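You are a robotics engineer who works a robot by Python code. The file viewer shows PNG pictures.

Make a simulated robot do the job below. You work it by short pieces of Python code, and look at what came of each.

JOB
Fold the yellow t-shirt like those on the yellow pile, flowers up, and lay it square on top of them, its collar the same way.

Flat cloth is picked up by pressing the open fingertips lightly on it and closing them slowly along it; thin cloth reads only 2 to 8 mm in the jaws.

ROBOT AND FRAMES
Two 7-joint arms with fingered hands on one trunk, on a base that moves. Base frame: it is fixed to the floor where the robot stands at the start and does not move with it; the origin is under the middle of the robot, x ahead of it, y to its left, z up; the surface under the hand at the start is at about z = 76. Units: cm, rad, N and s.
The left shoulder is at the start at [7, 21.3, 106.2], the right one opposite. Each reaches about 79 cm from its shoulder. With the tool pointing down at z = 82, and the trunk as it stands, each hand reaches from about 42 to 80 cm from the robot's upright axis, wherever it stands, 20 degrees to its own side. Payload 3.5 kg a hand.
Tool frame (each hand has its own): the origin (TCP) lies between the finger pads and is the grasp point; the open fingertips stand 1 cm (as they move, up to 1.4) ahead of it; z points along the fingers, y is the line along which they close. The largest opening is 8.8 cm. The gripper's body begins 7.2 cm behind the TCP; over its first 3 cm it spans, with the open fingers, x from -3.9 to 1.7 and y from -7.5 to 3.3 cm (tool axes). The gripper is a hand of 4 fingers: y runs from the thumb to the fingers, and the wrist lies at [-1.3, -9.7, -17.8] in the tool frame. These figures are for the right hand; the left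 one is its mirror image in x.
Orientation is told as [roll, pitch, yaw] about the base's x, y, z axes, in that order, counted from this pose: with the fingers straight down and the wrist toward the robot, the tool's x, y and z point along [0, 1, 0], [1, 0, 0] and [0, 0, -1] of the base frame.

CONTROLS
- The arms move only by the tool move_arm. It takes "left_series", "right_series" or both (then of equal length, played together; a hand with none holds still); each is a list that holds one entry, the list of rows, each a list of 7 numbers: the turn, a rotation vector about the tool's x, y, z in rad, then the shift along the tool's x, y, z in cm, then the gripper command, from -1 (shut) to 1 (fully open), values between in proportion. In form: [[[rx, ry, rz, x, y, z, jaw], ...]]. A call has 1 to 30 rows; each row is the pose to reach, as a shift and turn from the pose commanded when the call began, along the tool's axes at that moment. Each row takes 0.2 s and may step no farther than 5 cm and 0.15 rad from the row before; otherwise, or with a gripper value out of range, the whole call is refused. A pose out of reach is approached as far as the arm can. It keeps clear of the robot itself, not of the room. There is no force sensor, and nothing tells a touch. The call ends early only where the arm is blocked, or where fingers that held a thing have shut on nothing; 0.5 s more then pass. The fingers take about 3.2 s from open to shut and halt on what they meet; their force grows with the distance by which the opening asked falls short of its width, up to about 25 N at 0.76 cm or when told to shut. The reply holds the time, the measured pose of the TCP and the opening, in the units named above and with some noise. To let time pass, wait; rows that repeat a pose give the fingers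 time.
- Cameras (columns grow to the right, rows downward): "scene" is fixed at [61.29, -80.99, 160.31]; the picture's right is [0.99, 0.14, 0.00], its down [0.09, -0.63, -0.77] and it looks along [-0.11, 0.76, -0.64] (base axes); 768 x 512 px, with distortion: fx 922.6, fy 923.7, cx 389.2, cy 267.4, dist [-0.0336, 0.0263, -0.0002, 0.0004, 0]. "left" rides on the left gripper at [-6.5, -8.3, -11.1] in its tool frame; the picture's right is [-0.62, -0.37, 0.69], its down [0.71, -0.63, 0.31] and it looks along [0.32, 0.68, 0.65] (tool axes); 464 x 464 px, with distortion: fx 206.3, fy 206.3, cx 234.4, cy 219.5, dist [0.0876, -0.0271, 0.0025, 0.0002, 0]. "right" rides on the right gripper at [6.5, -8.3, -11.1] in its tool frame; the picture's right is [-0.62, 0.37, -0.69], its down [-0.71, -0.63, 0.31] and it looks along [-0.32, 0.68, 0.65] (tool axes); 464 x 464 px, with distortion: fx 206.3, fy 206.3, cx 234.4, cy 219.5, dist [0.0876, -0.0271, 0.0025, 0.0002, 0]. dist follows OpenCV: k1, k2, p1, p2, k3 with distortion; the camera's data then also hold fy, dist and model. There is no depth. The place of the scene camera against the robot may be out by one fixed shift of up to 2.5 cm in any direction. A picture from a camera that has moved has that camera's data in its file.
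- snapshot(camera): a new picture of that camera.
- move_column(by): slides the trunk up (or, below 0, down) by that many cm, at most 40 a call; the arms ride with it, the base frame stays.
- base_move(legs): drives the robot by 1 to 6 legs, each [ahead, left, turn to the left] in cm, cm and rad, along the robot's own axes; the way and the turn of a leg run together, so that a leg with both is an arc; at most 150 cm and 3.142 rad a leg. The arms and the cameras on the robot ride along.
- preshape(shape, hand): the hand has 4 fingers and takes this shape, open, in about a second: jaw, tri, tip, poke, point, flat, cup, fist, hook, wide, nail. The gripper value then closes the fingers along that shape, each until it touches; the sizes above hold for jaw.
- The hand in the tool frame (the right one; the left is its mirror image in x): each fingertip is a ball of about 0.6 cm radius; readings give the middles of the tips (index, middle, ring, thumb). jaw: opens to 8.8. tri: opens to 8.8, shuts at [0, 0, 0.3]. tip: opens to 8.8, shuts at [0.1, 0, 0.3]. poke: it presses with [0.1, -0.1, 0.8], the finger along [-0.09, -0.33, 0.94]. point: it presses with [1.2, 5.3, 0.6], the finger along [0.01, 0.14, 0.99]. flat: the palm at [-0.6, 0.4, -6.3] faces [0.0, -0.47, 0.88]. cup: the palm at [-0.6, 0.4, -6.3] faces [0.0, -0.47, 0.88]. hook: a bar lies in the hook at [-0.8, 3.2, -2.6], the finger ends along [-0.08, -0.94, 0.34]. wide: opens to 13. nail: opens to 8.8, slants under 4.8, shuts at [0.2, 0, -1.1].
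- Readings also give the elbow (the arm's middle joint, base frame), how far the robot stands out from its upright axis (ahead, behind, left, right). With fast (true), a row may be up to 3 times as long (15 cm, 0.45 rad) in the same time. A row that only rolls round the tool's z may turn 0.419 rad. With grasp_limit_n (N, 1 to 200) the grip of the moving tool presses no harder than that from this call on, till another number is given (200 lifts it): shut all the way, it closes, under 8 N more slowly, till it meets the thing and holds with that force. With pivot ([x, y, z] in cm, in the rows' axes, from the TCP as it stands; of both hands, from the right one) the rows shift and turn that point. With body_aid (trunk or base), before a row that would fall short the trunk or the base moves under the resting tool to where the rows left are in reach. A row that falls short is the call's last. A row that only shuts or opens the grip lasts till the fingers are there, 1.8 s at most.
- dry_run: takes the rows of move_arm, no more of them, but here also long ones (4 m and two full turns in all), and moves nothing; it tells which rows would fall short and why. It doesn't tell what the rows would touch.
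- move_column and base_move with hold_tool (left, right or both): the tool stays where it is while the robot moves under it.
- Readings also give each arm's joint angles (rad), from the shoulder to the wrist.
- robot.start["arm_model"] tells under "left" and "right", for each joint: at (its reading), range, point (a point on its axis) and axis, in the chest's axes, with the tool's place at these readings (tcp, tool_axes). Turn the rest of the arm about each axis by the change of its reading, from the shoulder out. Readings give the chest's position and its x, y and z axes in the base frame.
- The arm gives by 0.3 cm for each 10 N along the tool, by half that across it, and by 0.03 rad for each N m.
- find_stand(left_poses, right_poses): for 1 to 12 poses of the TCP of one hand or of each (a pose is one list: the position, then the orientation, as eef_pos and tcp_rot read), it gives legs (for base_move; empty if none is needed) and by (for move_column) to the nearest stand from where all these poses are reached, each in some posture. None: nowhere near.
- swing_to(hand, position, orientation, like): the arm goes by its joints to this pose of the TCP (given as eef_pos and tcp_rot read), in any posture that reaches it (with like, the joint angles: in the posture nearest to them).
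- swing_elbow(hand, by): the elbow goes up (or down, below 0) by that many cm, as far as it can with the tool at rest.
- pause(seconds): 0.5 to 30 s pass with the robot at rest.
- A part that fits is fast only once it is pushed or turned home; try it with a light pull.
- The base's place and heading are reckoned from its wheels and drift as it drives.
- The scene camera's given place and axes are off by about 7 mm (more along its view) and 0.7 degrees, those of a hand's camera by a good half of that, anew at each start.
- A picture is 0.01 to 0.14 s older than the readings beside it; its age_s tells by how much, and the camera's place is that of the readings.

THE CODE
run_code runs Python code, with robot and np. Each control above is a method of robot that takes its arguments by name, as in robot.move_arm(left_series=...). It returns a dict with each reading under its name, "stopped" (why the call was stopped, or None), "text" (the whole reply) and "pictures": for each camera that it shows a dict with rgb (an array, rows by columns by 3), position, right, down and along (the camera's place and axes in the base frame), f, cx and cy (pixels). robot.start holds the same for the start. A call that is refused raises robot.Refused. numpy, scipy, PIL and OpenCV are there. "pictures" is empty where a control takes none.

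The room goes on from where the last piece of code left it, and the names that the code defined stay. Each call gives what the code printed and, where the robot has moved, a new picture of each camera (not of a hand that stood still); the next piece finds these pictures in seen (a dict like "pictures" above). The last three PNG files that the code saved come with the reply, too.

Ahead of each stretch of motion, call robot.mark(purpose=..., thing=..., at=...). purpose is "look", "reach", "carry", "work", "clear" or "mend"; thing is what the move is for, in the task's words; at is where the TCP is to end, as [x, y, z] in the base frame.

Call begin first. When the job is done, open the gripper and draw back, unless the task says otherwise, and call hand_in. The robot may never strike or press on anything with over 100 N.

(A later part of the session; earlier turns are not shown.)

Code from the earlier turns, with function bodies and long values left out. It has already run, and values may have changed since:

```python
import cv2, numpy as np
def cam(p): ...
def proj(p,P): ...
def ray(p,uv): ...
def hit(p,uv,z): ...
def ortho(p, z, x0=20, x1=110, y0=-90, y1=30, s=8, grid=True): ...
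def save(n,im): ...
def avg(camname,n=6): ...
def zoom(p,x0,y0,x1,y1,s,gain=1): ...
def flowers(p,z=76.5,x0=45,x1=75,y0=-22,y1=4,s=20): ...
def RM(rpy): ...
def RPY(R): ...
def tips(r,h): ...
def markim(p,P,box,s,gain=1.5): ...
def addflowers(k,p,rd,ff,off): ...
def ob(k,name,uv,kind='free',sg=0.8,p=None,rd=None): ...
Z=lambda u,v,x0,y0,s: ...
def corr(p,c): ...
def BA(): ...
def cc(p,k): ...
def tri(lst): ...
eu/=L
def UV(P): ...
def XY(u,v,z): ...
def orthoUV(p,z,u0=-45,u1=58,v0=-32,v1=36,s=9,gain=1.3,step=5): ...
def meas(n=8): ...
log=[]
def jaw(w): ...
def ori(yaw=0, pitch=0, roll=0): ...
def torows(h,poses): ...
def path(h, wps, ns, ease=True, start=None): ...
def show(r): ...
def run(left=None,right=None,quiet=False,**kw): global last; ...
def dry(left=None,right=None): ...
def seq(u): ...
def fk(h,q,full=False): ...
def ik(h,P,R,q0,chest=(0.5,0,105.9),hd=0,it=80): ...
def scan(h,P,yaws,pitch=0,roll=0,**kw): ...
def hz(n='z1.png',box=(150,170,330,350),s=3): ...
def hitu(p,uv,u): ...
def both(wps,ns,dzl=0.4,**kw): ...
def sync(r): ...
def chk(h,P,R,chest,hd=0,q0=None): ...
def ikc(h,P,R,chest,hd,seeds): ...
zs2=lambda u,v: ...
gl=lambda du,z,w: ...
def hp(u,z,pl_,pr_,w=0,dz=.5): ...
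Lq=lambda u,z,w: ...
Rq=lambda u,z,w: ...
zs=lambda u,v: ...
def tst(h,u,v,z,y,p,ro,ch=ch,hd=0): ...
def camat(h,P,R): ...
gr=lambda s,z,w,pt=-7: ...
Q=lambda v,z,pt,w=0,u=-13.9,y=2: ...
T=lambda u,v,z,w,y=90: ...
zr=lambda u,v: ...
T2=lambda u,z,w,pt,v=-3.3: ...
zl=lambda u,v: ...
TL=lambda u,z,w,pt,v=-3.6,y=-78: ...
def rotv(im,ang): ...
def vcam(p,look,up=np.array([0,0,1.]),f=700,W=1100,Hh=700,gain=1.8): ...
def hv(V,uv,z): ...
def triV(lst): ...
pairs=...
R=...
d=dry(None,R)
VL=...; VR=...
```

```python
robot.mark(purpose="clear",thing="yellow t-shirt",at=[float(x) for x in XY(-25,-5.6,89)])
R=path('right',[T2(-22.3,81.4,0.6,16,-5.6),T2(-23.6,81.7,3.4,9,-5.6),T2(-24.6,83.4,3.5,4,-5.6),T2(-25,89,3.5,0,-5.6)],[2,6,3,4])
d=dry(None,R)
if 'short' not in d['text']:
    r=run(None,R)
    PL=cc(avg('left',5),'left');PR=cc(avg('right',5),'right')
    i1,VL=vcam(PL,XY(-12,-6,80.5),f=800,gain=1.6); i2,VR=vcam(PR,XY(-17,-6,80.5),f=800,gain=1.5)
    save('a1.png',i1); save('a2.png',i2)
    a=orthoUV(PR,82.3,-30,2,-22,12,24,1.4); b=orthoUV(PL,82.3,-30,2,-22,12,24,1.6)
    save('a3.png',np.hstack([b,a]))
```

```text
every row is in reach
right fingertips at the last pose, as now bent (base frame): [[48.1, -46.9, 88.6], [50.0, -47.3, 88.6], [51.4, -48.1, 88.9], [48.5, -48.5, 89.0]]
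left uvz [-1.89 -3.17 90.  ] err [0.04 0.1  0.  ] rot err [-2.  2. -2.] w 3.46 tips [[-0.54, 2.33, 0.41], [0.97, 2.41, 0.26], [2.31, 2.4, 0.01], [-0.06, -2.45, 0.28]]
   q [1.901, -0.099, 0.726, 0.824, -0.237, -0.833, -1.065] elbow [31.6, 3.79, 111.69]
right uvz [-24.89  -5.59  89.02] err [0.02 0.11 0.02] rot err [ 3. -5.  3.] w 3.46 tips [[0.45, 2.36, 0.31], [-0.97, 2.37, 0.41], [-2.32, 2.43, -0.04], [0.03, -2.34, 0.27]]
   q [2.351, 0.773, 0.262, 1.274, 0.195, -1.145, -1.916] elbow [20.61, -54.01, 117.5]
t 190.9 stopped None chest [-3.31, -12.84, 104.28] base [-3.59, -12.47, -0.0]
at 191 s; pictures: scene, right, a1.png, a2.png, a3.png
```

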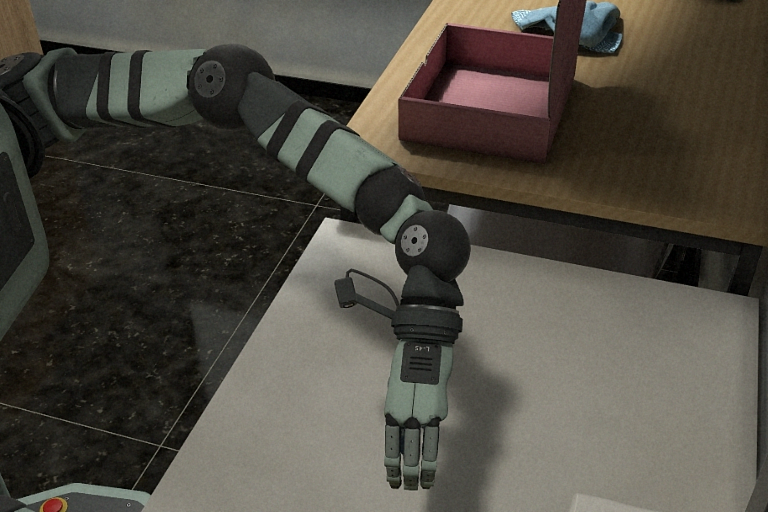

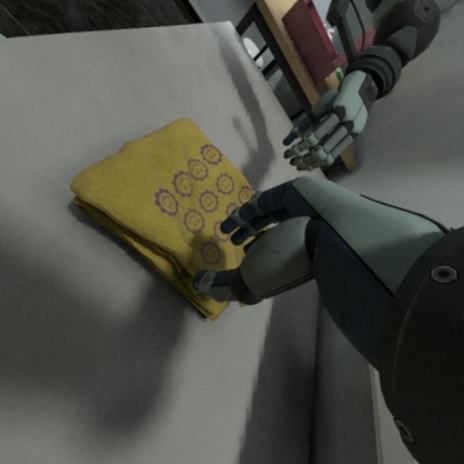

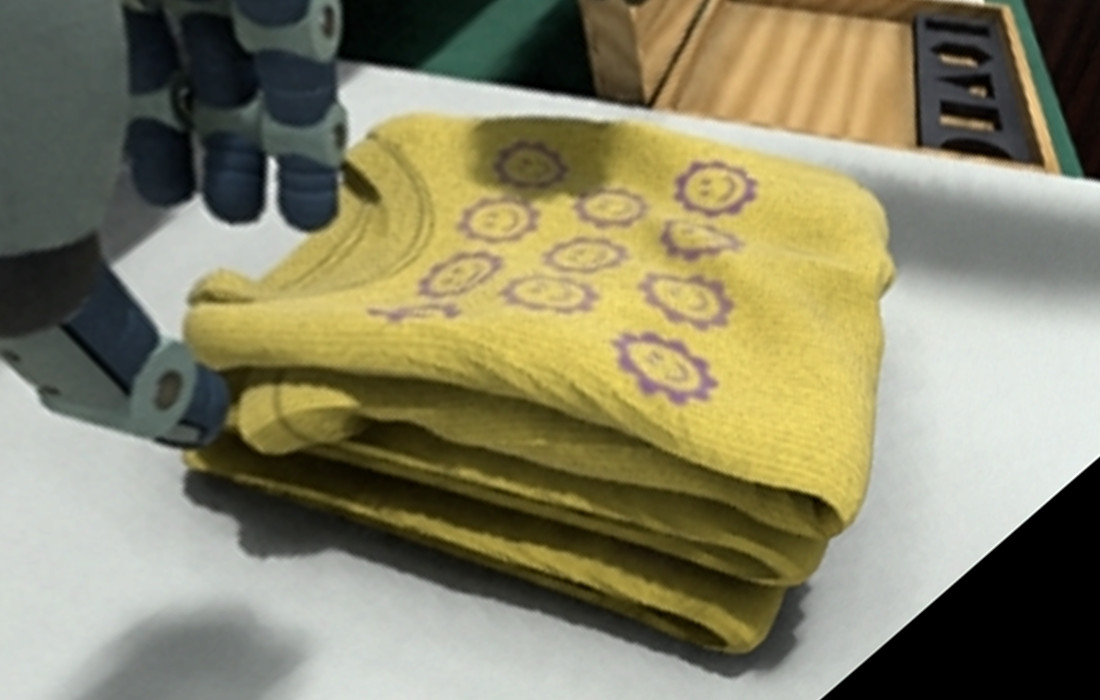

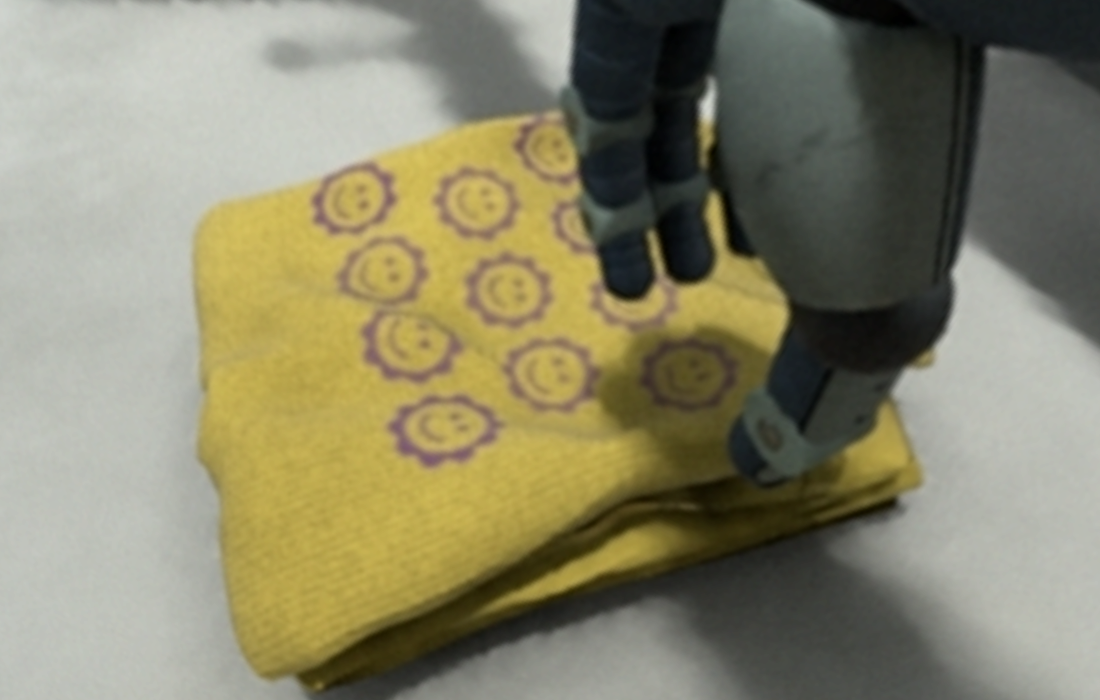

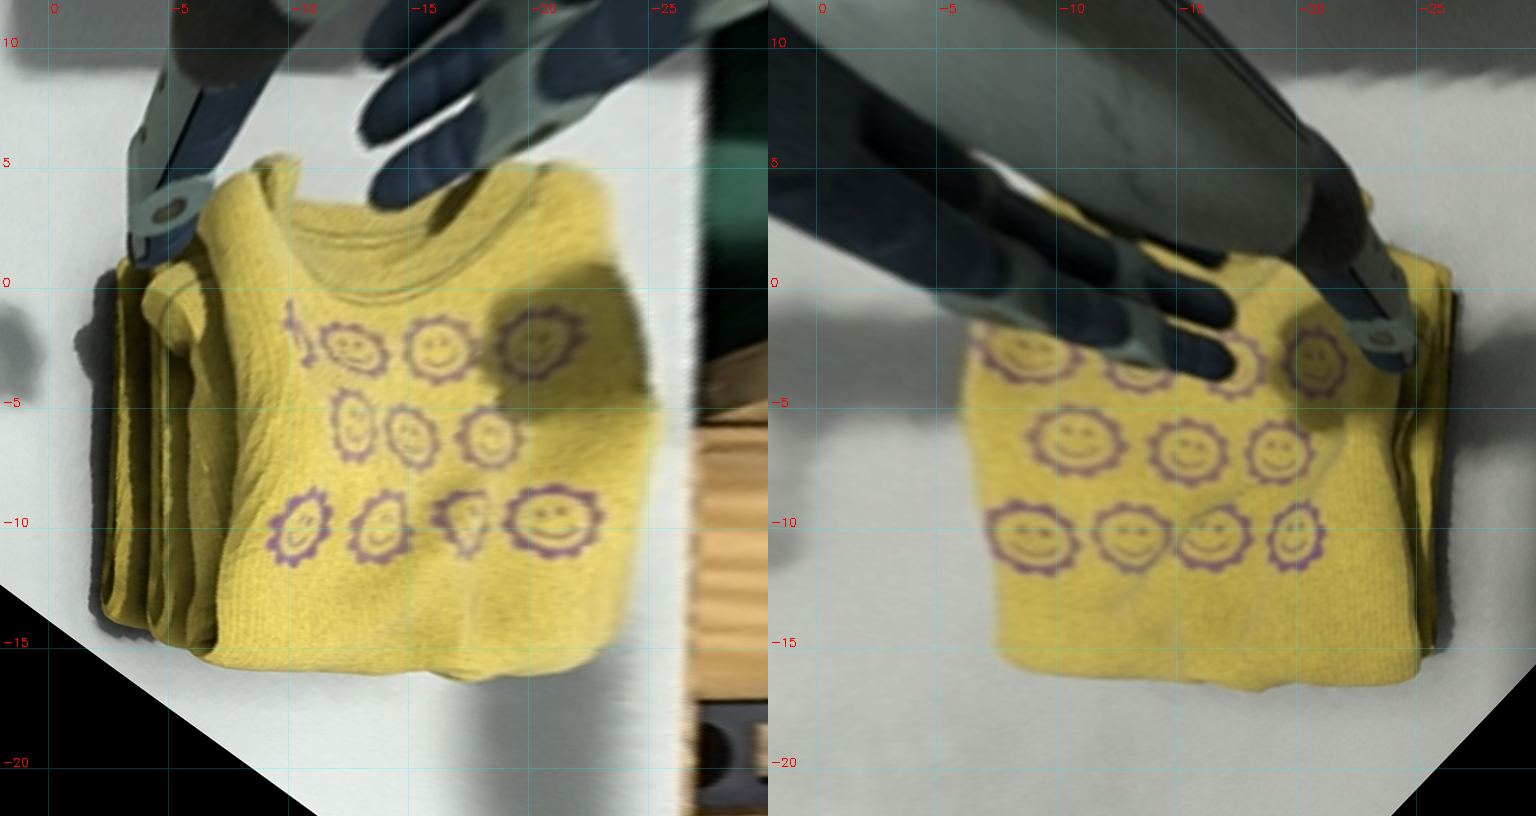

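```python
pairs={'r1 L':((415,312),(548,150)),'r1 3':((500,219),(633,298)),'r1 R':((531,165),(689,374)),'r2 L':((551,294),(477,203)),'r2 M':((587,255),(508,290)),'r2 R':((612,207),(552,375)),
'r3 L':((665,368),(354,199)),'r3 2':((686,300),(384,272)),'r3 3':((700,238),(411,344)),'r3 R':((715,187),(445,429)),'nearL':((850,505),(203,220)),'pinch':((893,275),(199,450))}
for k,(a,b) in pairs.items(): print(k,triV([(VL,a),(VR,b)]))
PL=cc(avg('left',10),'left')
i1,VL2=vcam(PL,XY(-7,-5,81),f=1200,W=1300,Hh=700,gain=2.0); save('a1.png',i1)
for u in (-6,-7,-8):
    print(u,[np.round(UV((lambda D:VL['position']+D*((u-UV(VL['position'])[0])/(D@eu)))(VL['along']+(x-550)/800*VL['right']+(y-350)/800*VL['down'])),1).tolist() for x,y in [(190,320),(230,362),(450,320),(450,372),(620,425),(810,492),(300,450),(360,425),(600,475)]])
```

```text
r1 L (array([-9.6, -2.8, 83. ]), np.float64(0.67))
r1 3 (array([-16.8,  -2.7,  81.8]), np.float64(0.64))
r1 R (array([-20.6,  -2.6,  82.1]), np.float64(0.7))
r2 L (array([-11.7,  -6.4,  83. ]), np.float64(0.52))
r2 M (array([-15.3,  -6.5,  82.1]), np.float64(0.57))
r2 R (array([-19. ,  -6.5,  81.9]), np.float64(0.58))
r3 L (array([ -9.8, -10.3,  82.9]), np.float64(0.35))
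r3 2 (array([-13.5, -10.2,  82.5]), np.float64(0.34))
r3 3 (array([-16.9, -10.2,  82.6]), np.float64(0.58))
r3 R (array([-20.3, -10.1,  82.7]), np.float64(0.63))
nearL (array([ -7.5, -15.7,  81.7]), np.float64(0.11))
pinch (array([-18. , -16.7,  81.9]), np.float64(0.39))
-6 [[-6.0, 2.4, 84.4], [-6.0, 1.5, 83.0], [-6.0, -5.5, 86.5], [-6.0, -5.4, 84.7], [-6.0, -9.8, 84.3], [-6.0, -14.3, 83.6], [-6.0, 0.1, 79.8], [-6.0, -2.4, 81.8], [-6.0, -9.4, 82.3]]
-7 [[-7.0, 3.6, 83.3], [-7.0, 2.6, 81.8], [-7.0, -5.0, 85.5], [-7.0, -4.8, 83.7], [-7.0, -9.6, 83.2], [-7.0, -14.5, 82.5], [-7.0, 1.0, 78.3], [-7.0, -1.6, 80.4], [-7.0, -9.1, 81.0]]
-8 [[-8.0, 4.7, 82.2], [-8.0, 3.7, 80.6], [-8.0, -4.5, 84.6], [-8.0, -4.3, 82.6], [-8.0, -9.4, 82.1], [-8.0, -14.7, 81.3], [-8.0, 2.0, 76.9], [-8.0, -0.8, 79.1], [-8.0, -8.9, 79.8]]
at 191 s; pictures: a1.png
```

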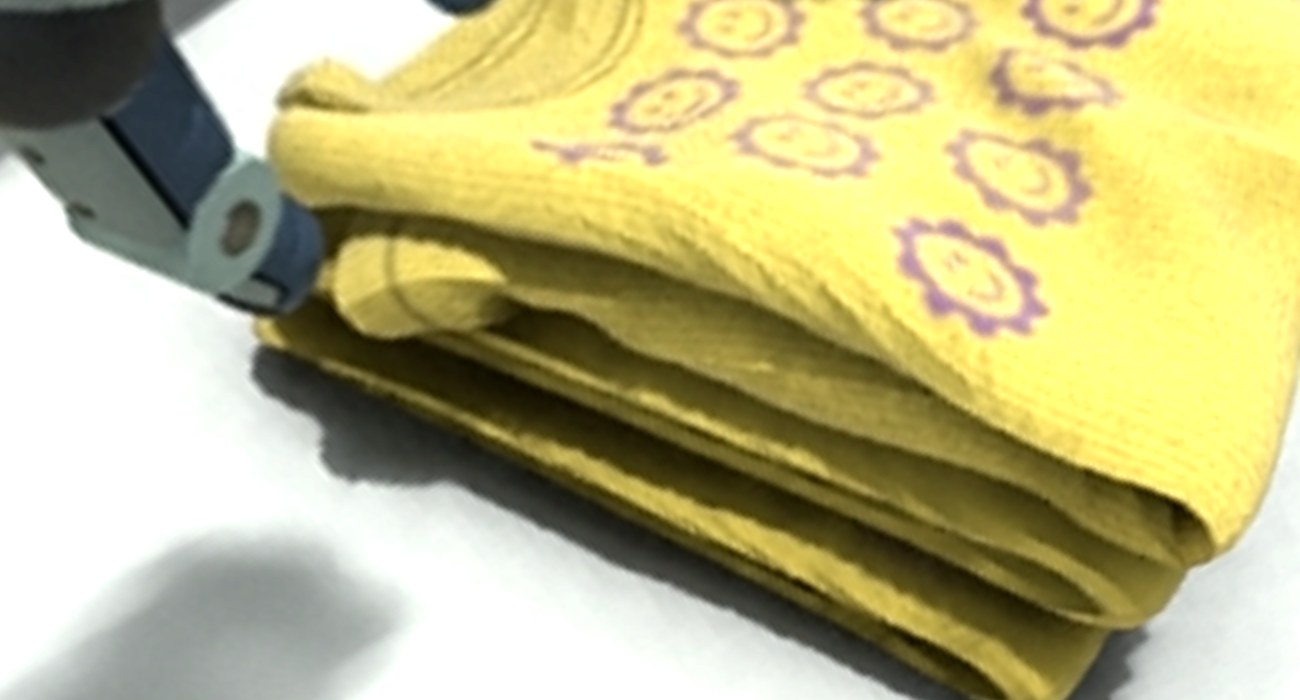

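```python
robot.mark(purpose="work",thing="yellow t-shirt",at=[float(x) for x in XY(-6.6,-5.2,82.2)])
L=path('left',[TL(-6.3,86.5,3.5,8,-5.1),TL(-6.6,82.2,3.5,6,-5.2)],[4,5])
d=dry(L,None)
if 'short' not in d['text']:
    r=run(L,None)
    PL=cc(avg('left',5),'left');PR=cc(avg('right',5),'right')
    i1,VL=vcam(PL,XY(-8,-6,80.5),f=650,gain=1.8); i2,VR=vcam(PR,XY(-17,-6,80.5),f=800,gain=1.5)
    save('a1.png',i1); save('a2.png',i2)
```

```text
every row is in reach
left fingertips at the last pose, as now bent (base frame): [[51.9, -32.5, 82.0], [53.4, -32.5, 82.1], [54.7, -32.4, 82.4], [52.2, -27.8, 81.6]]
left uvz [-6.43 -5.17 82.24] err [0.06 0.17 0.04] rot err [-8.  5. -4.] w 3.48 tips [[-0.46, 2.42, 0.37], [0.97, 2.41, 0.26], [2.31, 2.4, 0.01], [-0.06, -2.45, 0.28]]
   q [1.803, -0.26, 0.642, 0.784, -0.18, -0.733, -1.061] elbow [31.11, -0.6, 108.5]
right uvz [-24.88  -5.62  89.03] err [-0.01  0.12  0.03] rot err [ 3. -5.  3.] w 3.46 tips [[0.45, 2.36, 0.31], [-0.97, 2.37, 0.41], [-2.32, 2.43, -0.04], [0.03, -2.34, 0.27]]
   q [2.351, 0.773, 0.262, 1.276, 0.195, -1.143, -1.916] elbow [20.61, -54.01, 117.5]
t 193.1 stopped None chest [-3.35, -12.85, 104.29] base [-3.59, -12.47, -0.0]
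at 193 s; pictures: scene, left, a1.png, a2.png
```

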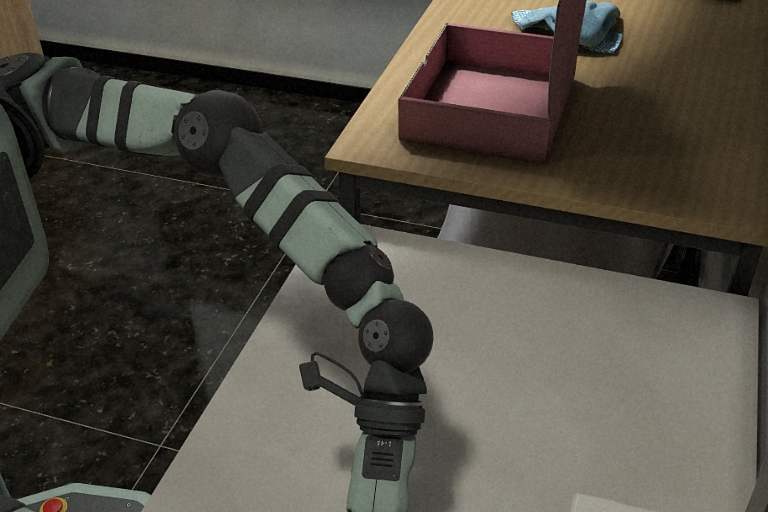

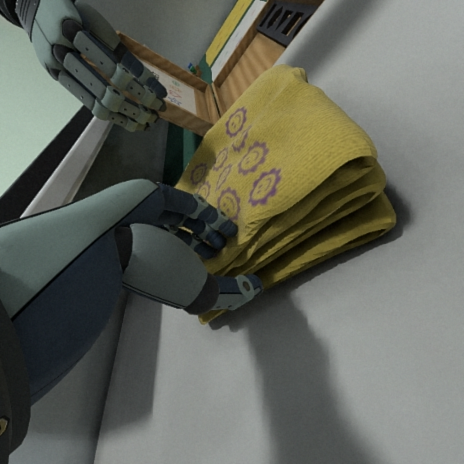

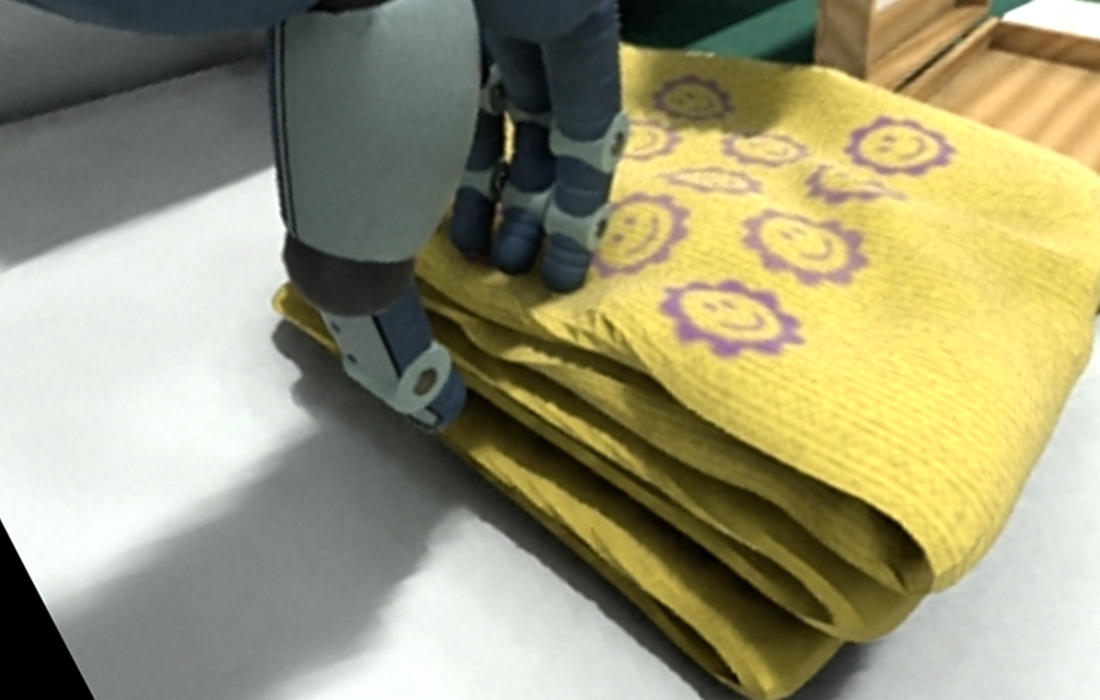

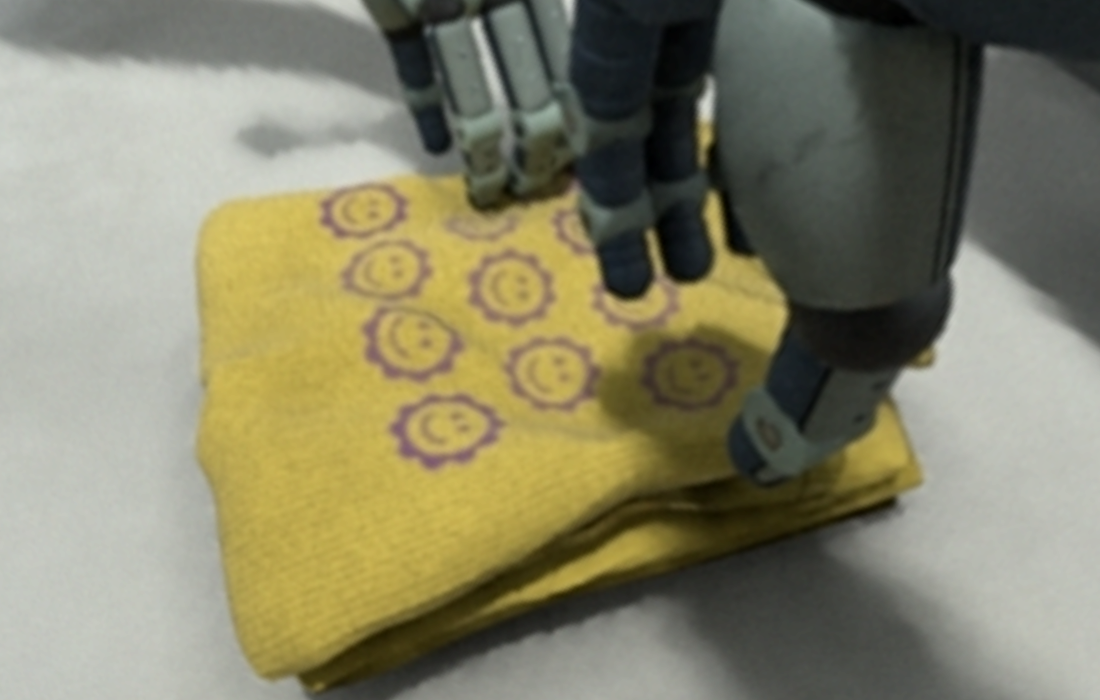

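```python
robot.mark(purpose="clear",thing="yellow t-shirt",at=[float(x) for x in XY(-2,-3.2,90)])
L=path('left',[TL(-6.4,85.5,3.5,7,-5.1),TL(-2,90,3.5,12,-3.2)],[4,4])
d=dry(L,None)
if 'short' not in d['text']:
    r=run(L,None)
    PL=cc(avg('left',8),'left');PR=cc(avg('right',5),'right')
    i1,VL=vcam(PL,XY(-12,-6,80.5),f=800,gain=1.6); i2,VR=vcam(PR,XY(-17,-6,80.5),f=800,gain=1.5)
    save('a1.png',i1); save('a2.png',i2)
```

```text
every row is in reach
left fingertips at the last pose, as now bent (base frame): [[54.6, -28.4, 90.1], [56.1, -28.3, 90.2], [57.4, -28.2, 90.5], [54.9, -23.7, 89.2]]
left uvz [-1.85 -3.14 89.97] err [ 0.08  0.14 -0.03] rot err [-0. -4. -1.] w 3.48 tips [[-0.46, 2.42, 0.37], [0.97, 2.41, 0.26], [2.31, 2.4, 0.01], [-0.06, -2.45, 0.28]]
   q [1.904, -0.103, 0.705, 0.824, -0.264, -0.827, -1.045] elbow [31.59, 3.7, 111.79]
right uvz [-24.9   -5.62  89.01] err [-0.01  0.1   0.01] rot err [ 3. -5.  3.] w 3.46 tips [[0.45, 2.36, 0.31], [-0.97, 2.37, 0.41], [-2.32, 2.43, -0.04], [0.03, -2.34, 0.27]]
   q [2.351, 0.773, 0.262, 1.274, 0.195, -1.145, -1.916] elbow [20.61, -54.01, 117.5]
t 195.2 stopped None chest [-3.32, -12.83, 104.28] base [-3.59, -12.47, -0.0]
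at 195 s; pictures: scene, left, a1.png, a2.png
```

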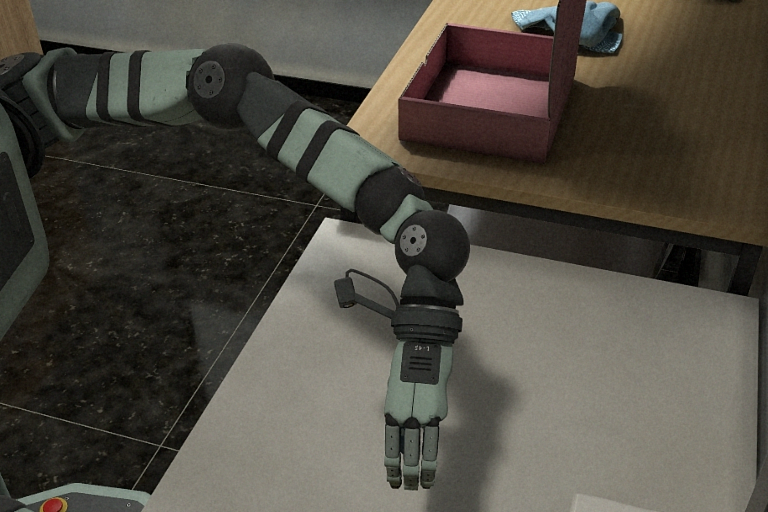

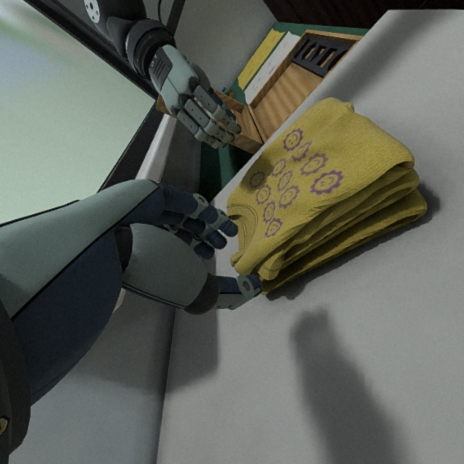

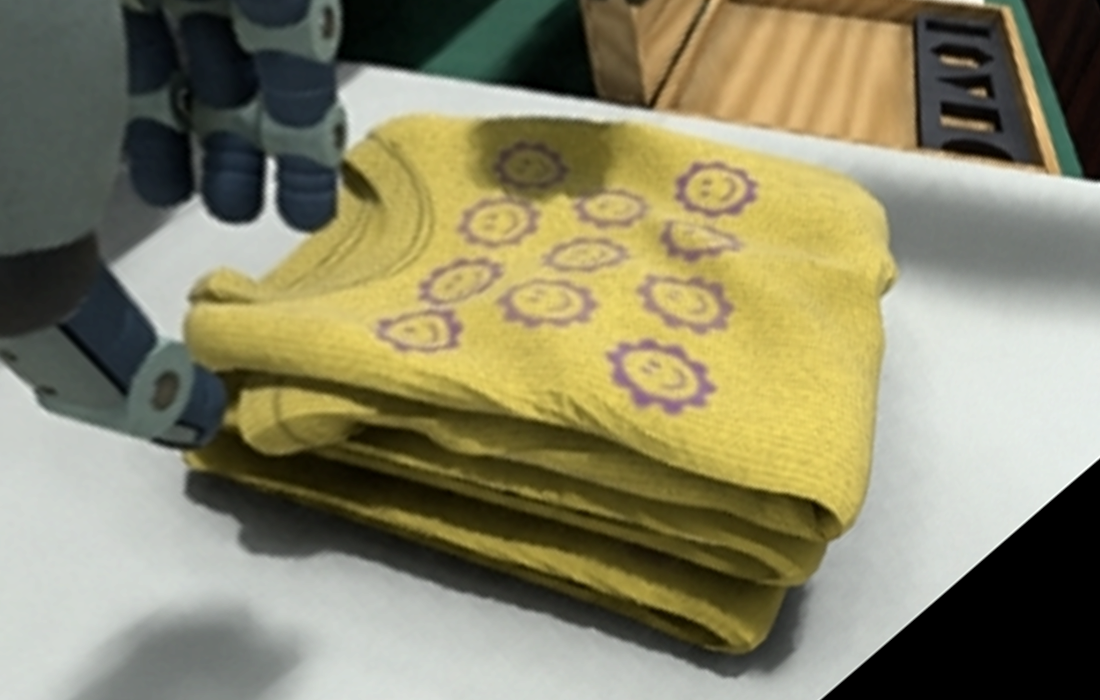

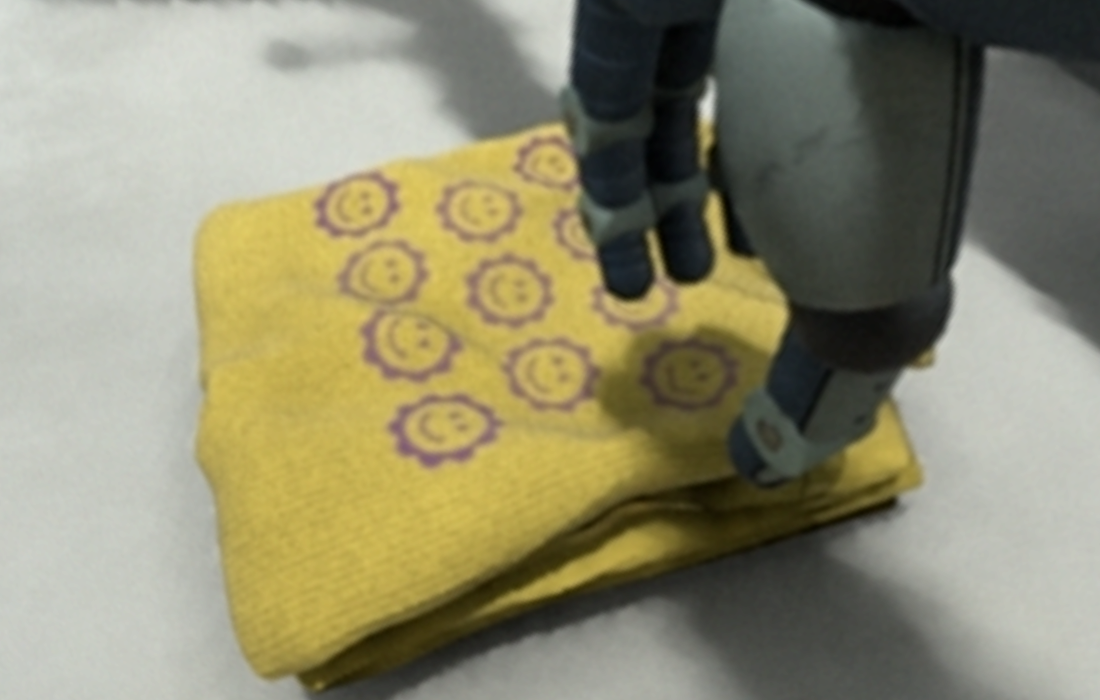

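```python
pairs={'r1 L':((420,330),(548,163)),'r1 3':((499,221),(633,298)),'r1 R':((530,166),(689,374)),'r2 L':((549,302),(479,211)),'r2 M':((586,255),(508,290)),'r2 R':((611,208),(552,375)),
'r3 L':((661,376),(357,205)),'r3 2':((686,303),(384,272)),'r3 3':((699,238),(411,344)),'r3 R':((715,188),(445,429)),'nearL':((850,508),(203,220)),'pinch':((893,275),(199,450))}
for k,(a,b) in pairs.items(): print(k,triV([(VL,a),(VR,b)]))
# silhouette of right edge from left cam, and left edge from right cam
for u in (-22,-23,-24):
    print('R edge u',u,[np.round(UV((lambda D:VL['position']+D*((u-UV(VL['position'])[0])/(D@eu)))(VL['along']+(x-550)/800*VL['right']+(y-350)/800*VL['down'])),1).tolist() for x,y in [(410,115),(520,115),(635,122),(750,150),(860,185)]])
for u in (-7,-8):
    print('L edge u',u,[np.round(UV((lambda D:VR['position']+D*((u-UV(VR['position'])[0])/(D@eu)))(VR['along']+(x-550)/800*VR['right']+(y-350)/800*VR['down'])),1).tolist() for x,y in [(215,203),(320,180),(405,158),(480,143),(560,122),(705,122)]])
print('pile top R',hv(VR,[(315,690),(920,483),(895,402)],79.2))
print('pile top L',hv(VL,[(330,450),(560,510),(790,583),(827,545)],78.8))
print('pile bot L',hv(VL,[(190,467),(380,530),(550,590),(735,653),(783,600)],77))
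```

```text
r1 L (array([-9.6, -2.8, 82.3]), np.float64(0.54))
r1 3 (array([-16.8,  -2.7,  81.8]), np.float64(0.64))
r1 R (array([-20.5,  -2.6,  82. ]), np.float64(0.72))
r2 L (array([-11.7,  -6.3,  82.7]), np.float64(0.55))
r2 M (array([-15.3,  -6.5,  82.1]), np.float64(0.6))
r2 R (array([-19. ,  -6.4,  81.8]), np.float64(0.61))
r3 L (array([ -9.8, -10.3,  82.6]), np.float64(0.36))
r3 2 (array([-13.4, -10.2,  82.5]), np.float64(0.31))
r3 3 (array([-16.9, -10.1,  82.6]), np.float64(0.61))
r3 R (array([-20.3, -10.1,  82.7]), np.float64(0.63))
nearL (array([ -7.5, -15.7,  81.7]), np.float64(0.1))
pinch (array([-18. , -16.7,  81.9]), np.float64(0.39))
R edge u -22 [[-22.0, 3.7, 82.8], [-22.0, -1.4, 83.6], [-22.0, -6.2, 84.0], [-22.0, -10.7, 83.6], [-22.0, -15.0, 82.9]]
R edge u -23 [[-23.0, 4.3, 82.3], [-23.0, -1.0, 83.1], [-23.0, -6.0, 83.5], [-23.0, -10.7, 83.1], [-23.0, -15.1, 82.3]]
R edge u -24 [[-24.0, 4.8, 81.7], [-24.0, -0.6, 82.6], [-24.0, -5.7, 83.0], [-24.0, -10.6, 82.6], [-24.0, -15.1, 81.8]]
L edge u -7 [[-7.0, -15.2, 82.0], [-7.0, -11.3, 81.9], [-7.0, -8.0, 82.0], [-7.0, -5.0, 81.9], [-7.0, -1.5, 82.1], [-7.0, 5.5, 80.4]]
L edge u -8 [[-8.0, -15.1, 82.7], [-8.0, -11.4, 82.6], [-8.0, -8.2, 82.7], [-8.0, -5.3, 82.7], [-8.0, -1.9, 82.8], [-8.0, 4.8, 81.2]]
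pile top R [[-24.5 -15.5  79.2]
 [-25.3   3.   79.2]
 [-22.4   4.2  79.2]]
pile top L [[ -7.   -0.2  78.8]
 [ -7.1  -8.   78.8]
 [ -6.8 -14.8  78.8]
 [ -8.4 -15.6  78.8]]
pile bot L [[ -6.    5.1  77. ]
 [ -5.8  -2.3  77. ]
 [ -5.5  -8.2  77. ]
 [ -5.2 -13.8  77. ]
 [ -7.4 -14.9  77. ]]
at 195 s; pictures: none, as the robot has not moved
```

```python
robot.mark(purpose="work",thing="yellow t-shirt",at=[float(x) for x in XY(-23.9,-9.3,81.7)])
L=path('left',[TL(-7.7,86,3.5,5,-12.0),TL(-8.2,82.3,3.5,4,-12.3),TL(-8.2,82.3,3.5,4,-12.3),TL(-7.8,86,3.5,5,-12.1),TL(-4,91,5,8,-10)],[5,5,1,4,4])
R=path('right',[T2(-24.0,85.5,3.5,0,-9.0),T2(-23.9,81.7,3.5,0,-9.3),T2(-23.9,81.7,3.5,0,-9.3),T2(-24.0,85.5,3.5,0,-9.2),T2(-26,91,5,0,-9)],[5,5,1,4,4])
d=dry(L,R)
if 'short' not in d['text']:
    r=run(L,R)
    PL=cc(avg('left',8),'left');PR=cc(avg('right',8),'right')
    i1,VL=vcam(PL,XY(-14,-6,80.5),f=850,gain=1.5); i2,VR=vcam(PR,XY(-17,-6,80.5),f=850,gain=1.5)
    save('a1.png',i1); save('a2.png',i2)
```

```text
every row is in reach
left fingertips at the last pose, as now bent (base frame): [[47.6, -29.3, 90.9], [49.1, -29.2, 91.0], [50.4, -29.1, 91.3], [47.8, -24.5, 90.4]]
right fingertips at the last pose, as now bent (base frame): [[45.4, -46.3, 90.7], [46.8, -46.6, 90.7], [48.1, -46.9, 91.0], [45.0, -51.1, 90.7]]
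left uvz [ -3.8  -10.03  91.04] err [0.   0.21 0.04] rot err [-0.  2.  3.] w 4.92 tips [[-0.47, 3.13, 0.37], [0.97, 3.13, 0.28], [2.27, 3.05, -0.02], [0.0, -3.11, 0.29]]
   q [2.162, -0.079, 0.667, 1.276, -0.248, -0.599, -0.967] elbow [28.81, 4.5, 118.7]
right uvz [-25.87  -9.06  91.08] err [-0.04  0.14  0.08] rot err [3. 5. 2.] w 4.97 tips [[0.46, 3.17, 0.28], [-0.96, 3.15, 0.3], [-2.27, 3.12, -0.03], [0.04, -3.23, 0.28]]
   q [2.543, 0.803, 0.133, 1.433, 0.211, -1.131, -1.92] elbow [17.3, -54.9, 119.8]
t 199.5 stopped None chest [-3.36, -12.84, 104.29] base [-3.59, -12.47, -0.0]
at 200 s; pictures: scene, right, left, a1.png, a2.png
```

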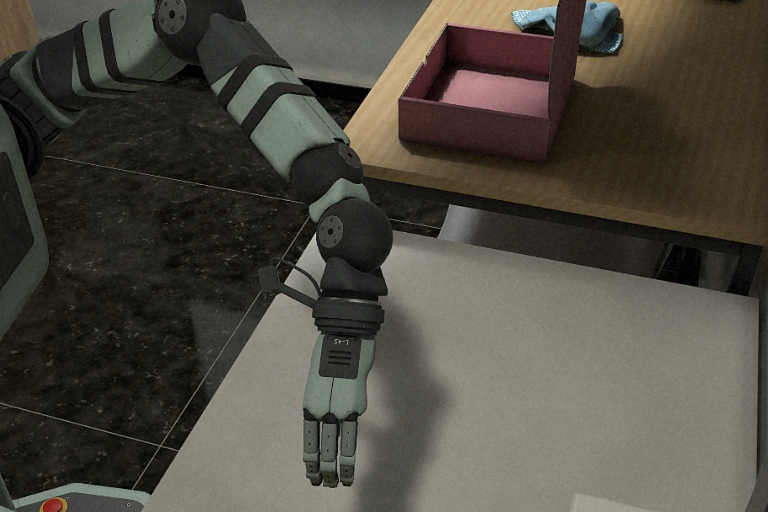

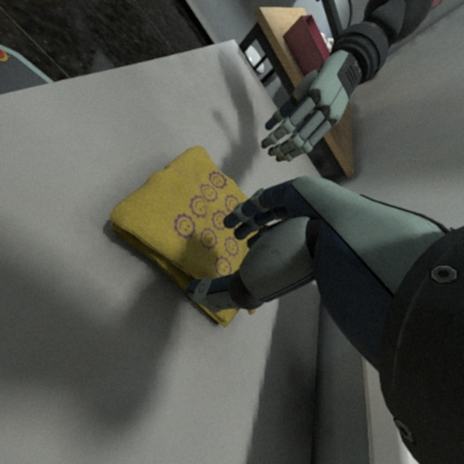

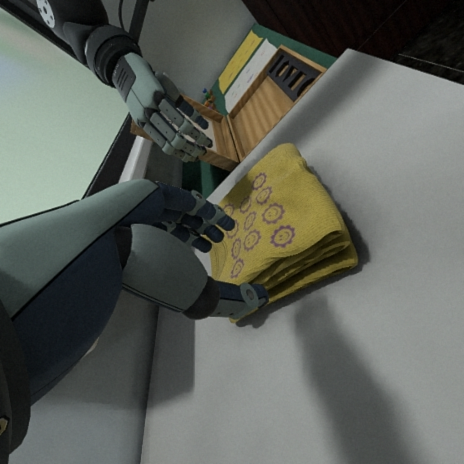

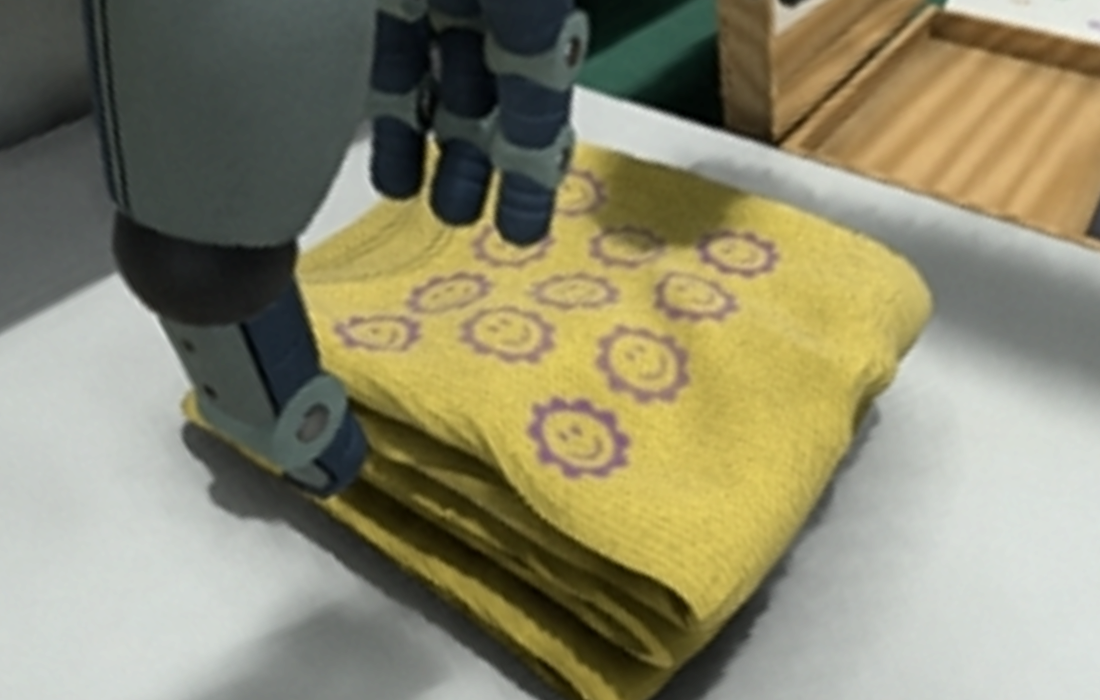

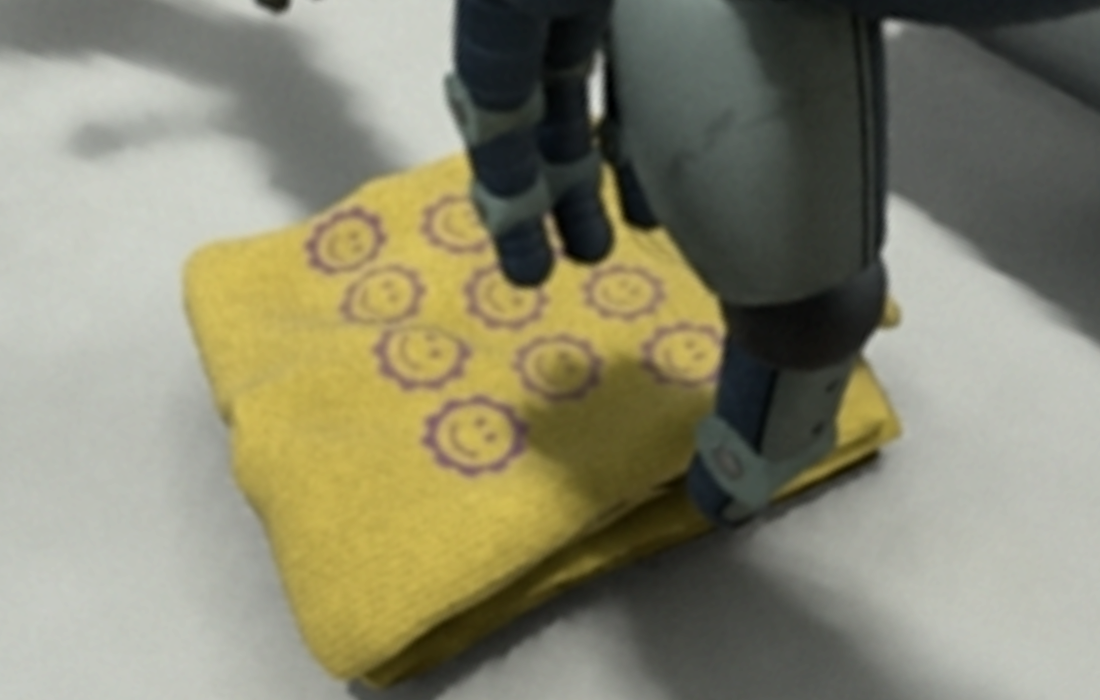

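```python
pairs={'r2 L':((508,335),(462,224)),'r2 M':((575,291),(506,296)),'r2 R':((627,245),(558,367)),'r1 3':((512,245),(624,292)),
'r3 L':((579,438),(345,241)),'r3 2':((643,363),(384,294)),'r3 3':((696,297),(422,355)),'r3 R':((738,254),(475,435))}
for k,(a,b) in pairs.items(): print(k,triV([(VL,a),(VR,b)]))
robot.mark(purpose="clear",thing="yellow t-shirt",at=[float(x) for x in XY(-25,-7,102)])
L=path('left',[TL(5,102,8.8,10,-8,-65)],[9])
R=path('right',[(XY(-25,-7,102),ori(70,4,0),8.8)],[9])
d=dry(L,R)
if 'short' not in d['text']:
    r=run(L,R)
    PL=cc(avg('left',10),'left');PR=cc(avg('right',10),'right')
    i1,VL=vcam(PL,XY(-14,-6,80.5),f=1200,gain=1.5); i2,VR=vcam(PR,XY(-16,-6,80.5),f=1100,gain=1.5)
    save('a1.png',i1); save('a2.png',i2)
    a=orthoUV(PR,81.5,-32,0,-22,12,24,1.4); b=orthoUV(PL,81.5,-32,0,-22,12,24,1.6)
    save('a3.png',np.hstack([b,a]))
```

```text
r2 L (array([-11.6,  -6.4,  82.7]), np.float64(0.64))
r2 M (array([-15.3,  -6.5,  82.2]), np.float64(0.69))
r2 R (array([-18.8,  -6.4,  82.1]), np.float64(0.79))
r1 3 (array([-16.7,  -2.6,  81.8]), np.float64(0.67))
r3 L (array([ -9.8, -10.3,  82.1]), np.float64(0.52))
r3 2 (array([-13.4, -10.2,  82.4]), np.float64(0.45))
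r3 3 (array([-16.8, -10.3,  82.8]), np.float64(0.61))
r3 R (array([-20.3, -10.1,  82.5]), np.float64(0.59))
every row is in reach
left fingertips at the last pose, as now bent (base frame): [[51.7, -21.4, 102.1], [53.1, -21.0, 102.2], [54.4, -20.6, 102.5], [50.6, -15.4, 101.1]]
right fingertips at the last pose, as now bent (base frame): [[48.6, -45.1, 101.9], [49.9, -45.8, 101.9], [51.1, -46.5, 102.2], [46.0, -50.9, 101.5]]
left uvz [  5.21  -7.95 102.  ] err [0.08 0.2  0.  ] rot err [-1.  5.  0.] w 8.64 tips [[-0.54, 4.51, 0.32], [1.0, 4.89, 0.33], [2.35, 4.95, -0.01], [-0.04, -4.95, 0.09]]
   q [2.377, 0.147, 0.667, 1.344, -0.168, -0.695, -0.855] elbow [25.31, 11.09, 123.99]
right uvz [-24.86  -7.   101.99] err [ 0.03  0.14 -0.01] rot err [-2.  1.  1.] w 8.59 tips [[0.48, 4.84, 0.2], [-0.89, 5.02, 0.29], [-2.39, 5.11, 0.06], [0.02, -5.0, 0.04]]
   q [2.735, 0.805, 0.225, 1.382, 0.333, -1.115, -1.604] elbow [14.1, -54.8, 122.48]
t 201.8 stopped None chest [-3.39, -12.79, 104.33] base [-3.59, -12.47, -0.0]
at 202 s; pictures: scene, right, left, a1.png, a2.png, a3.png
```

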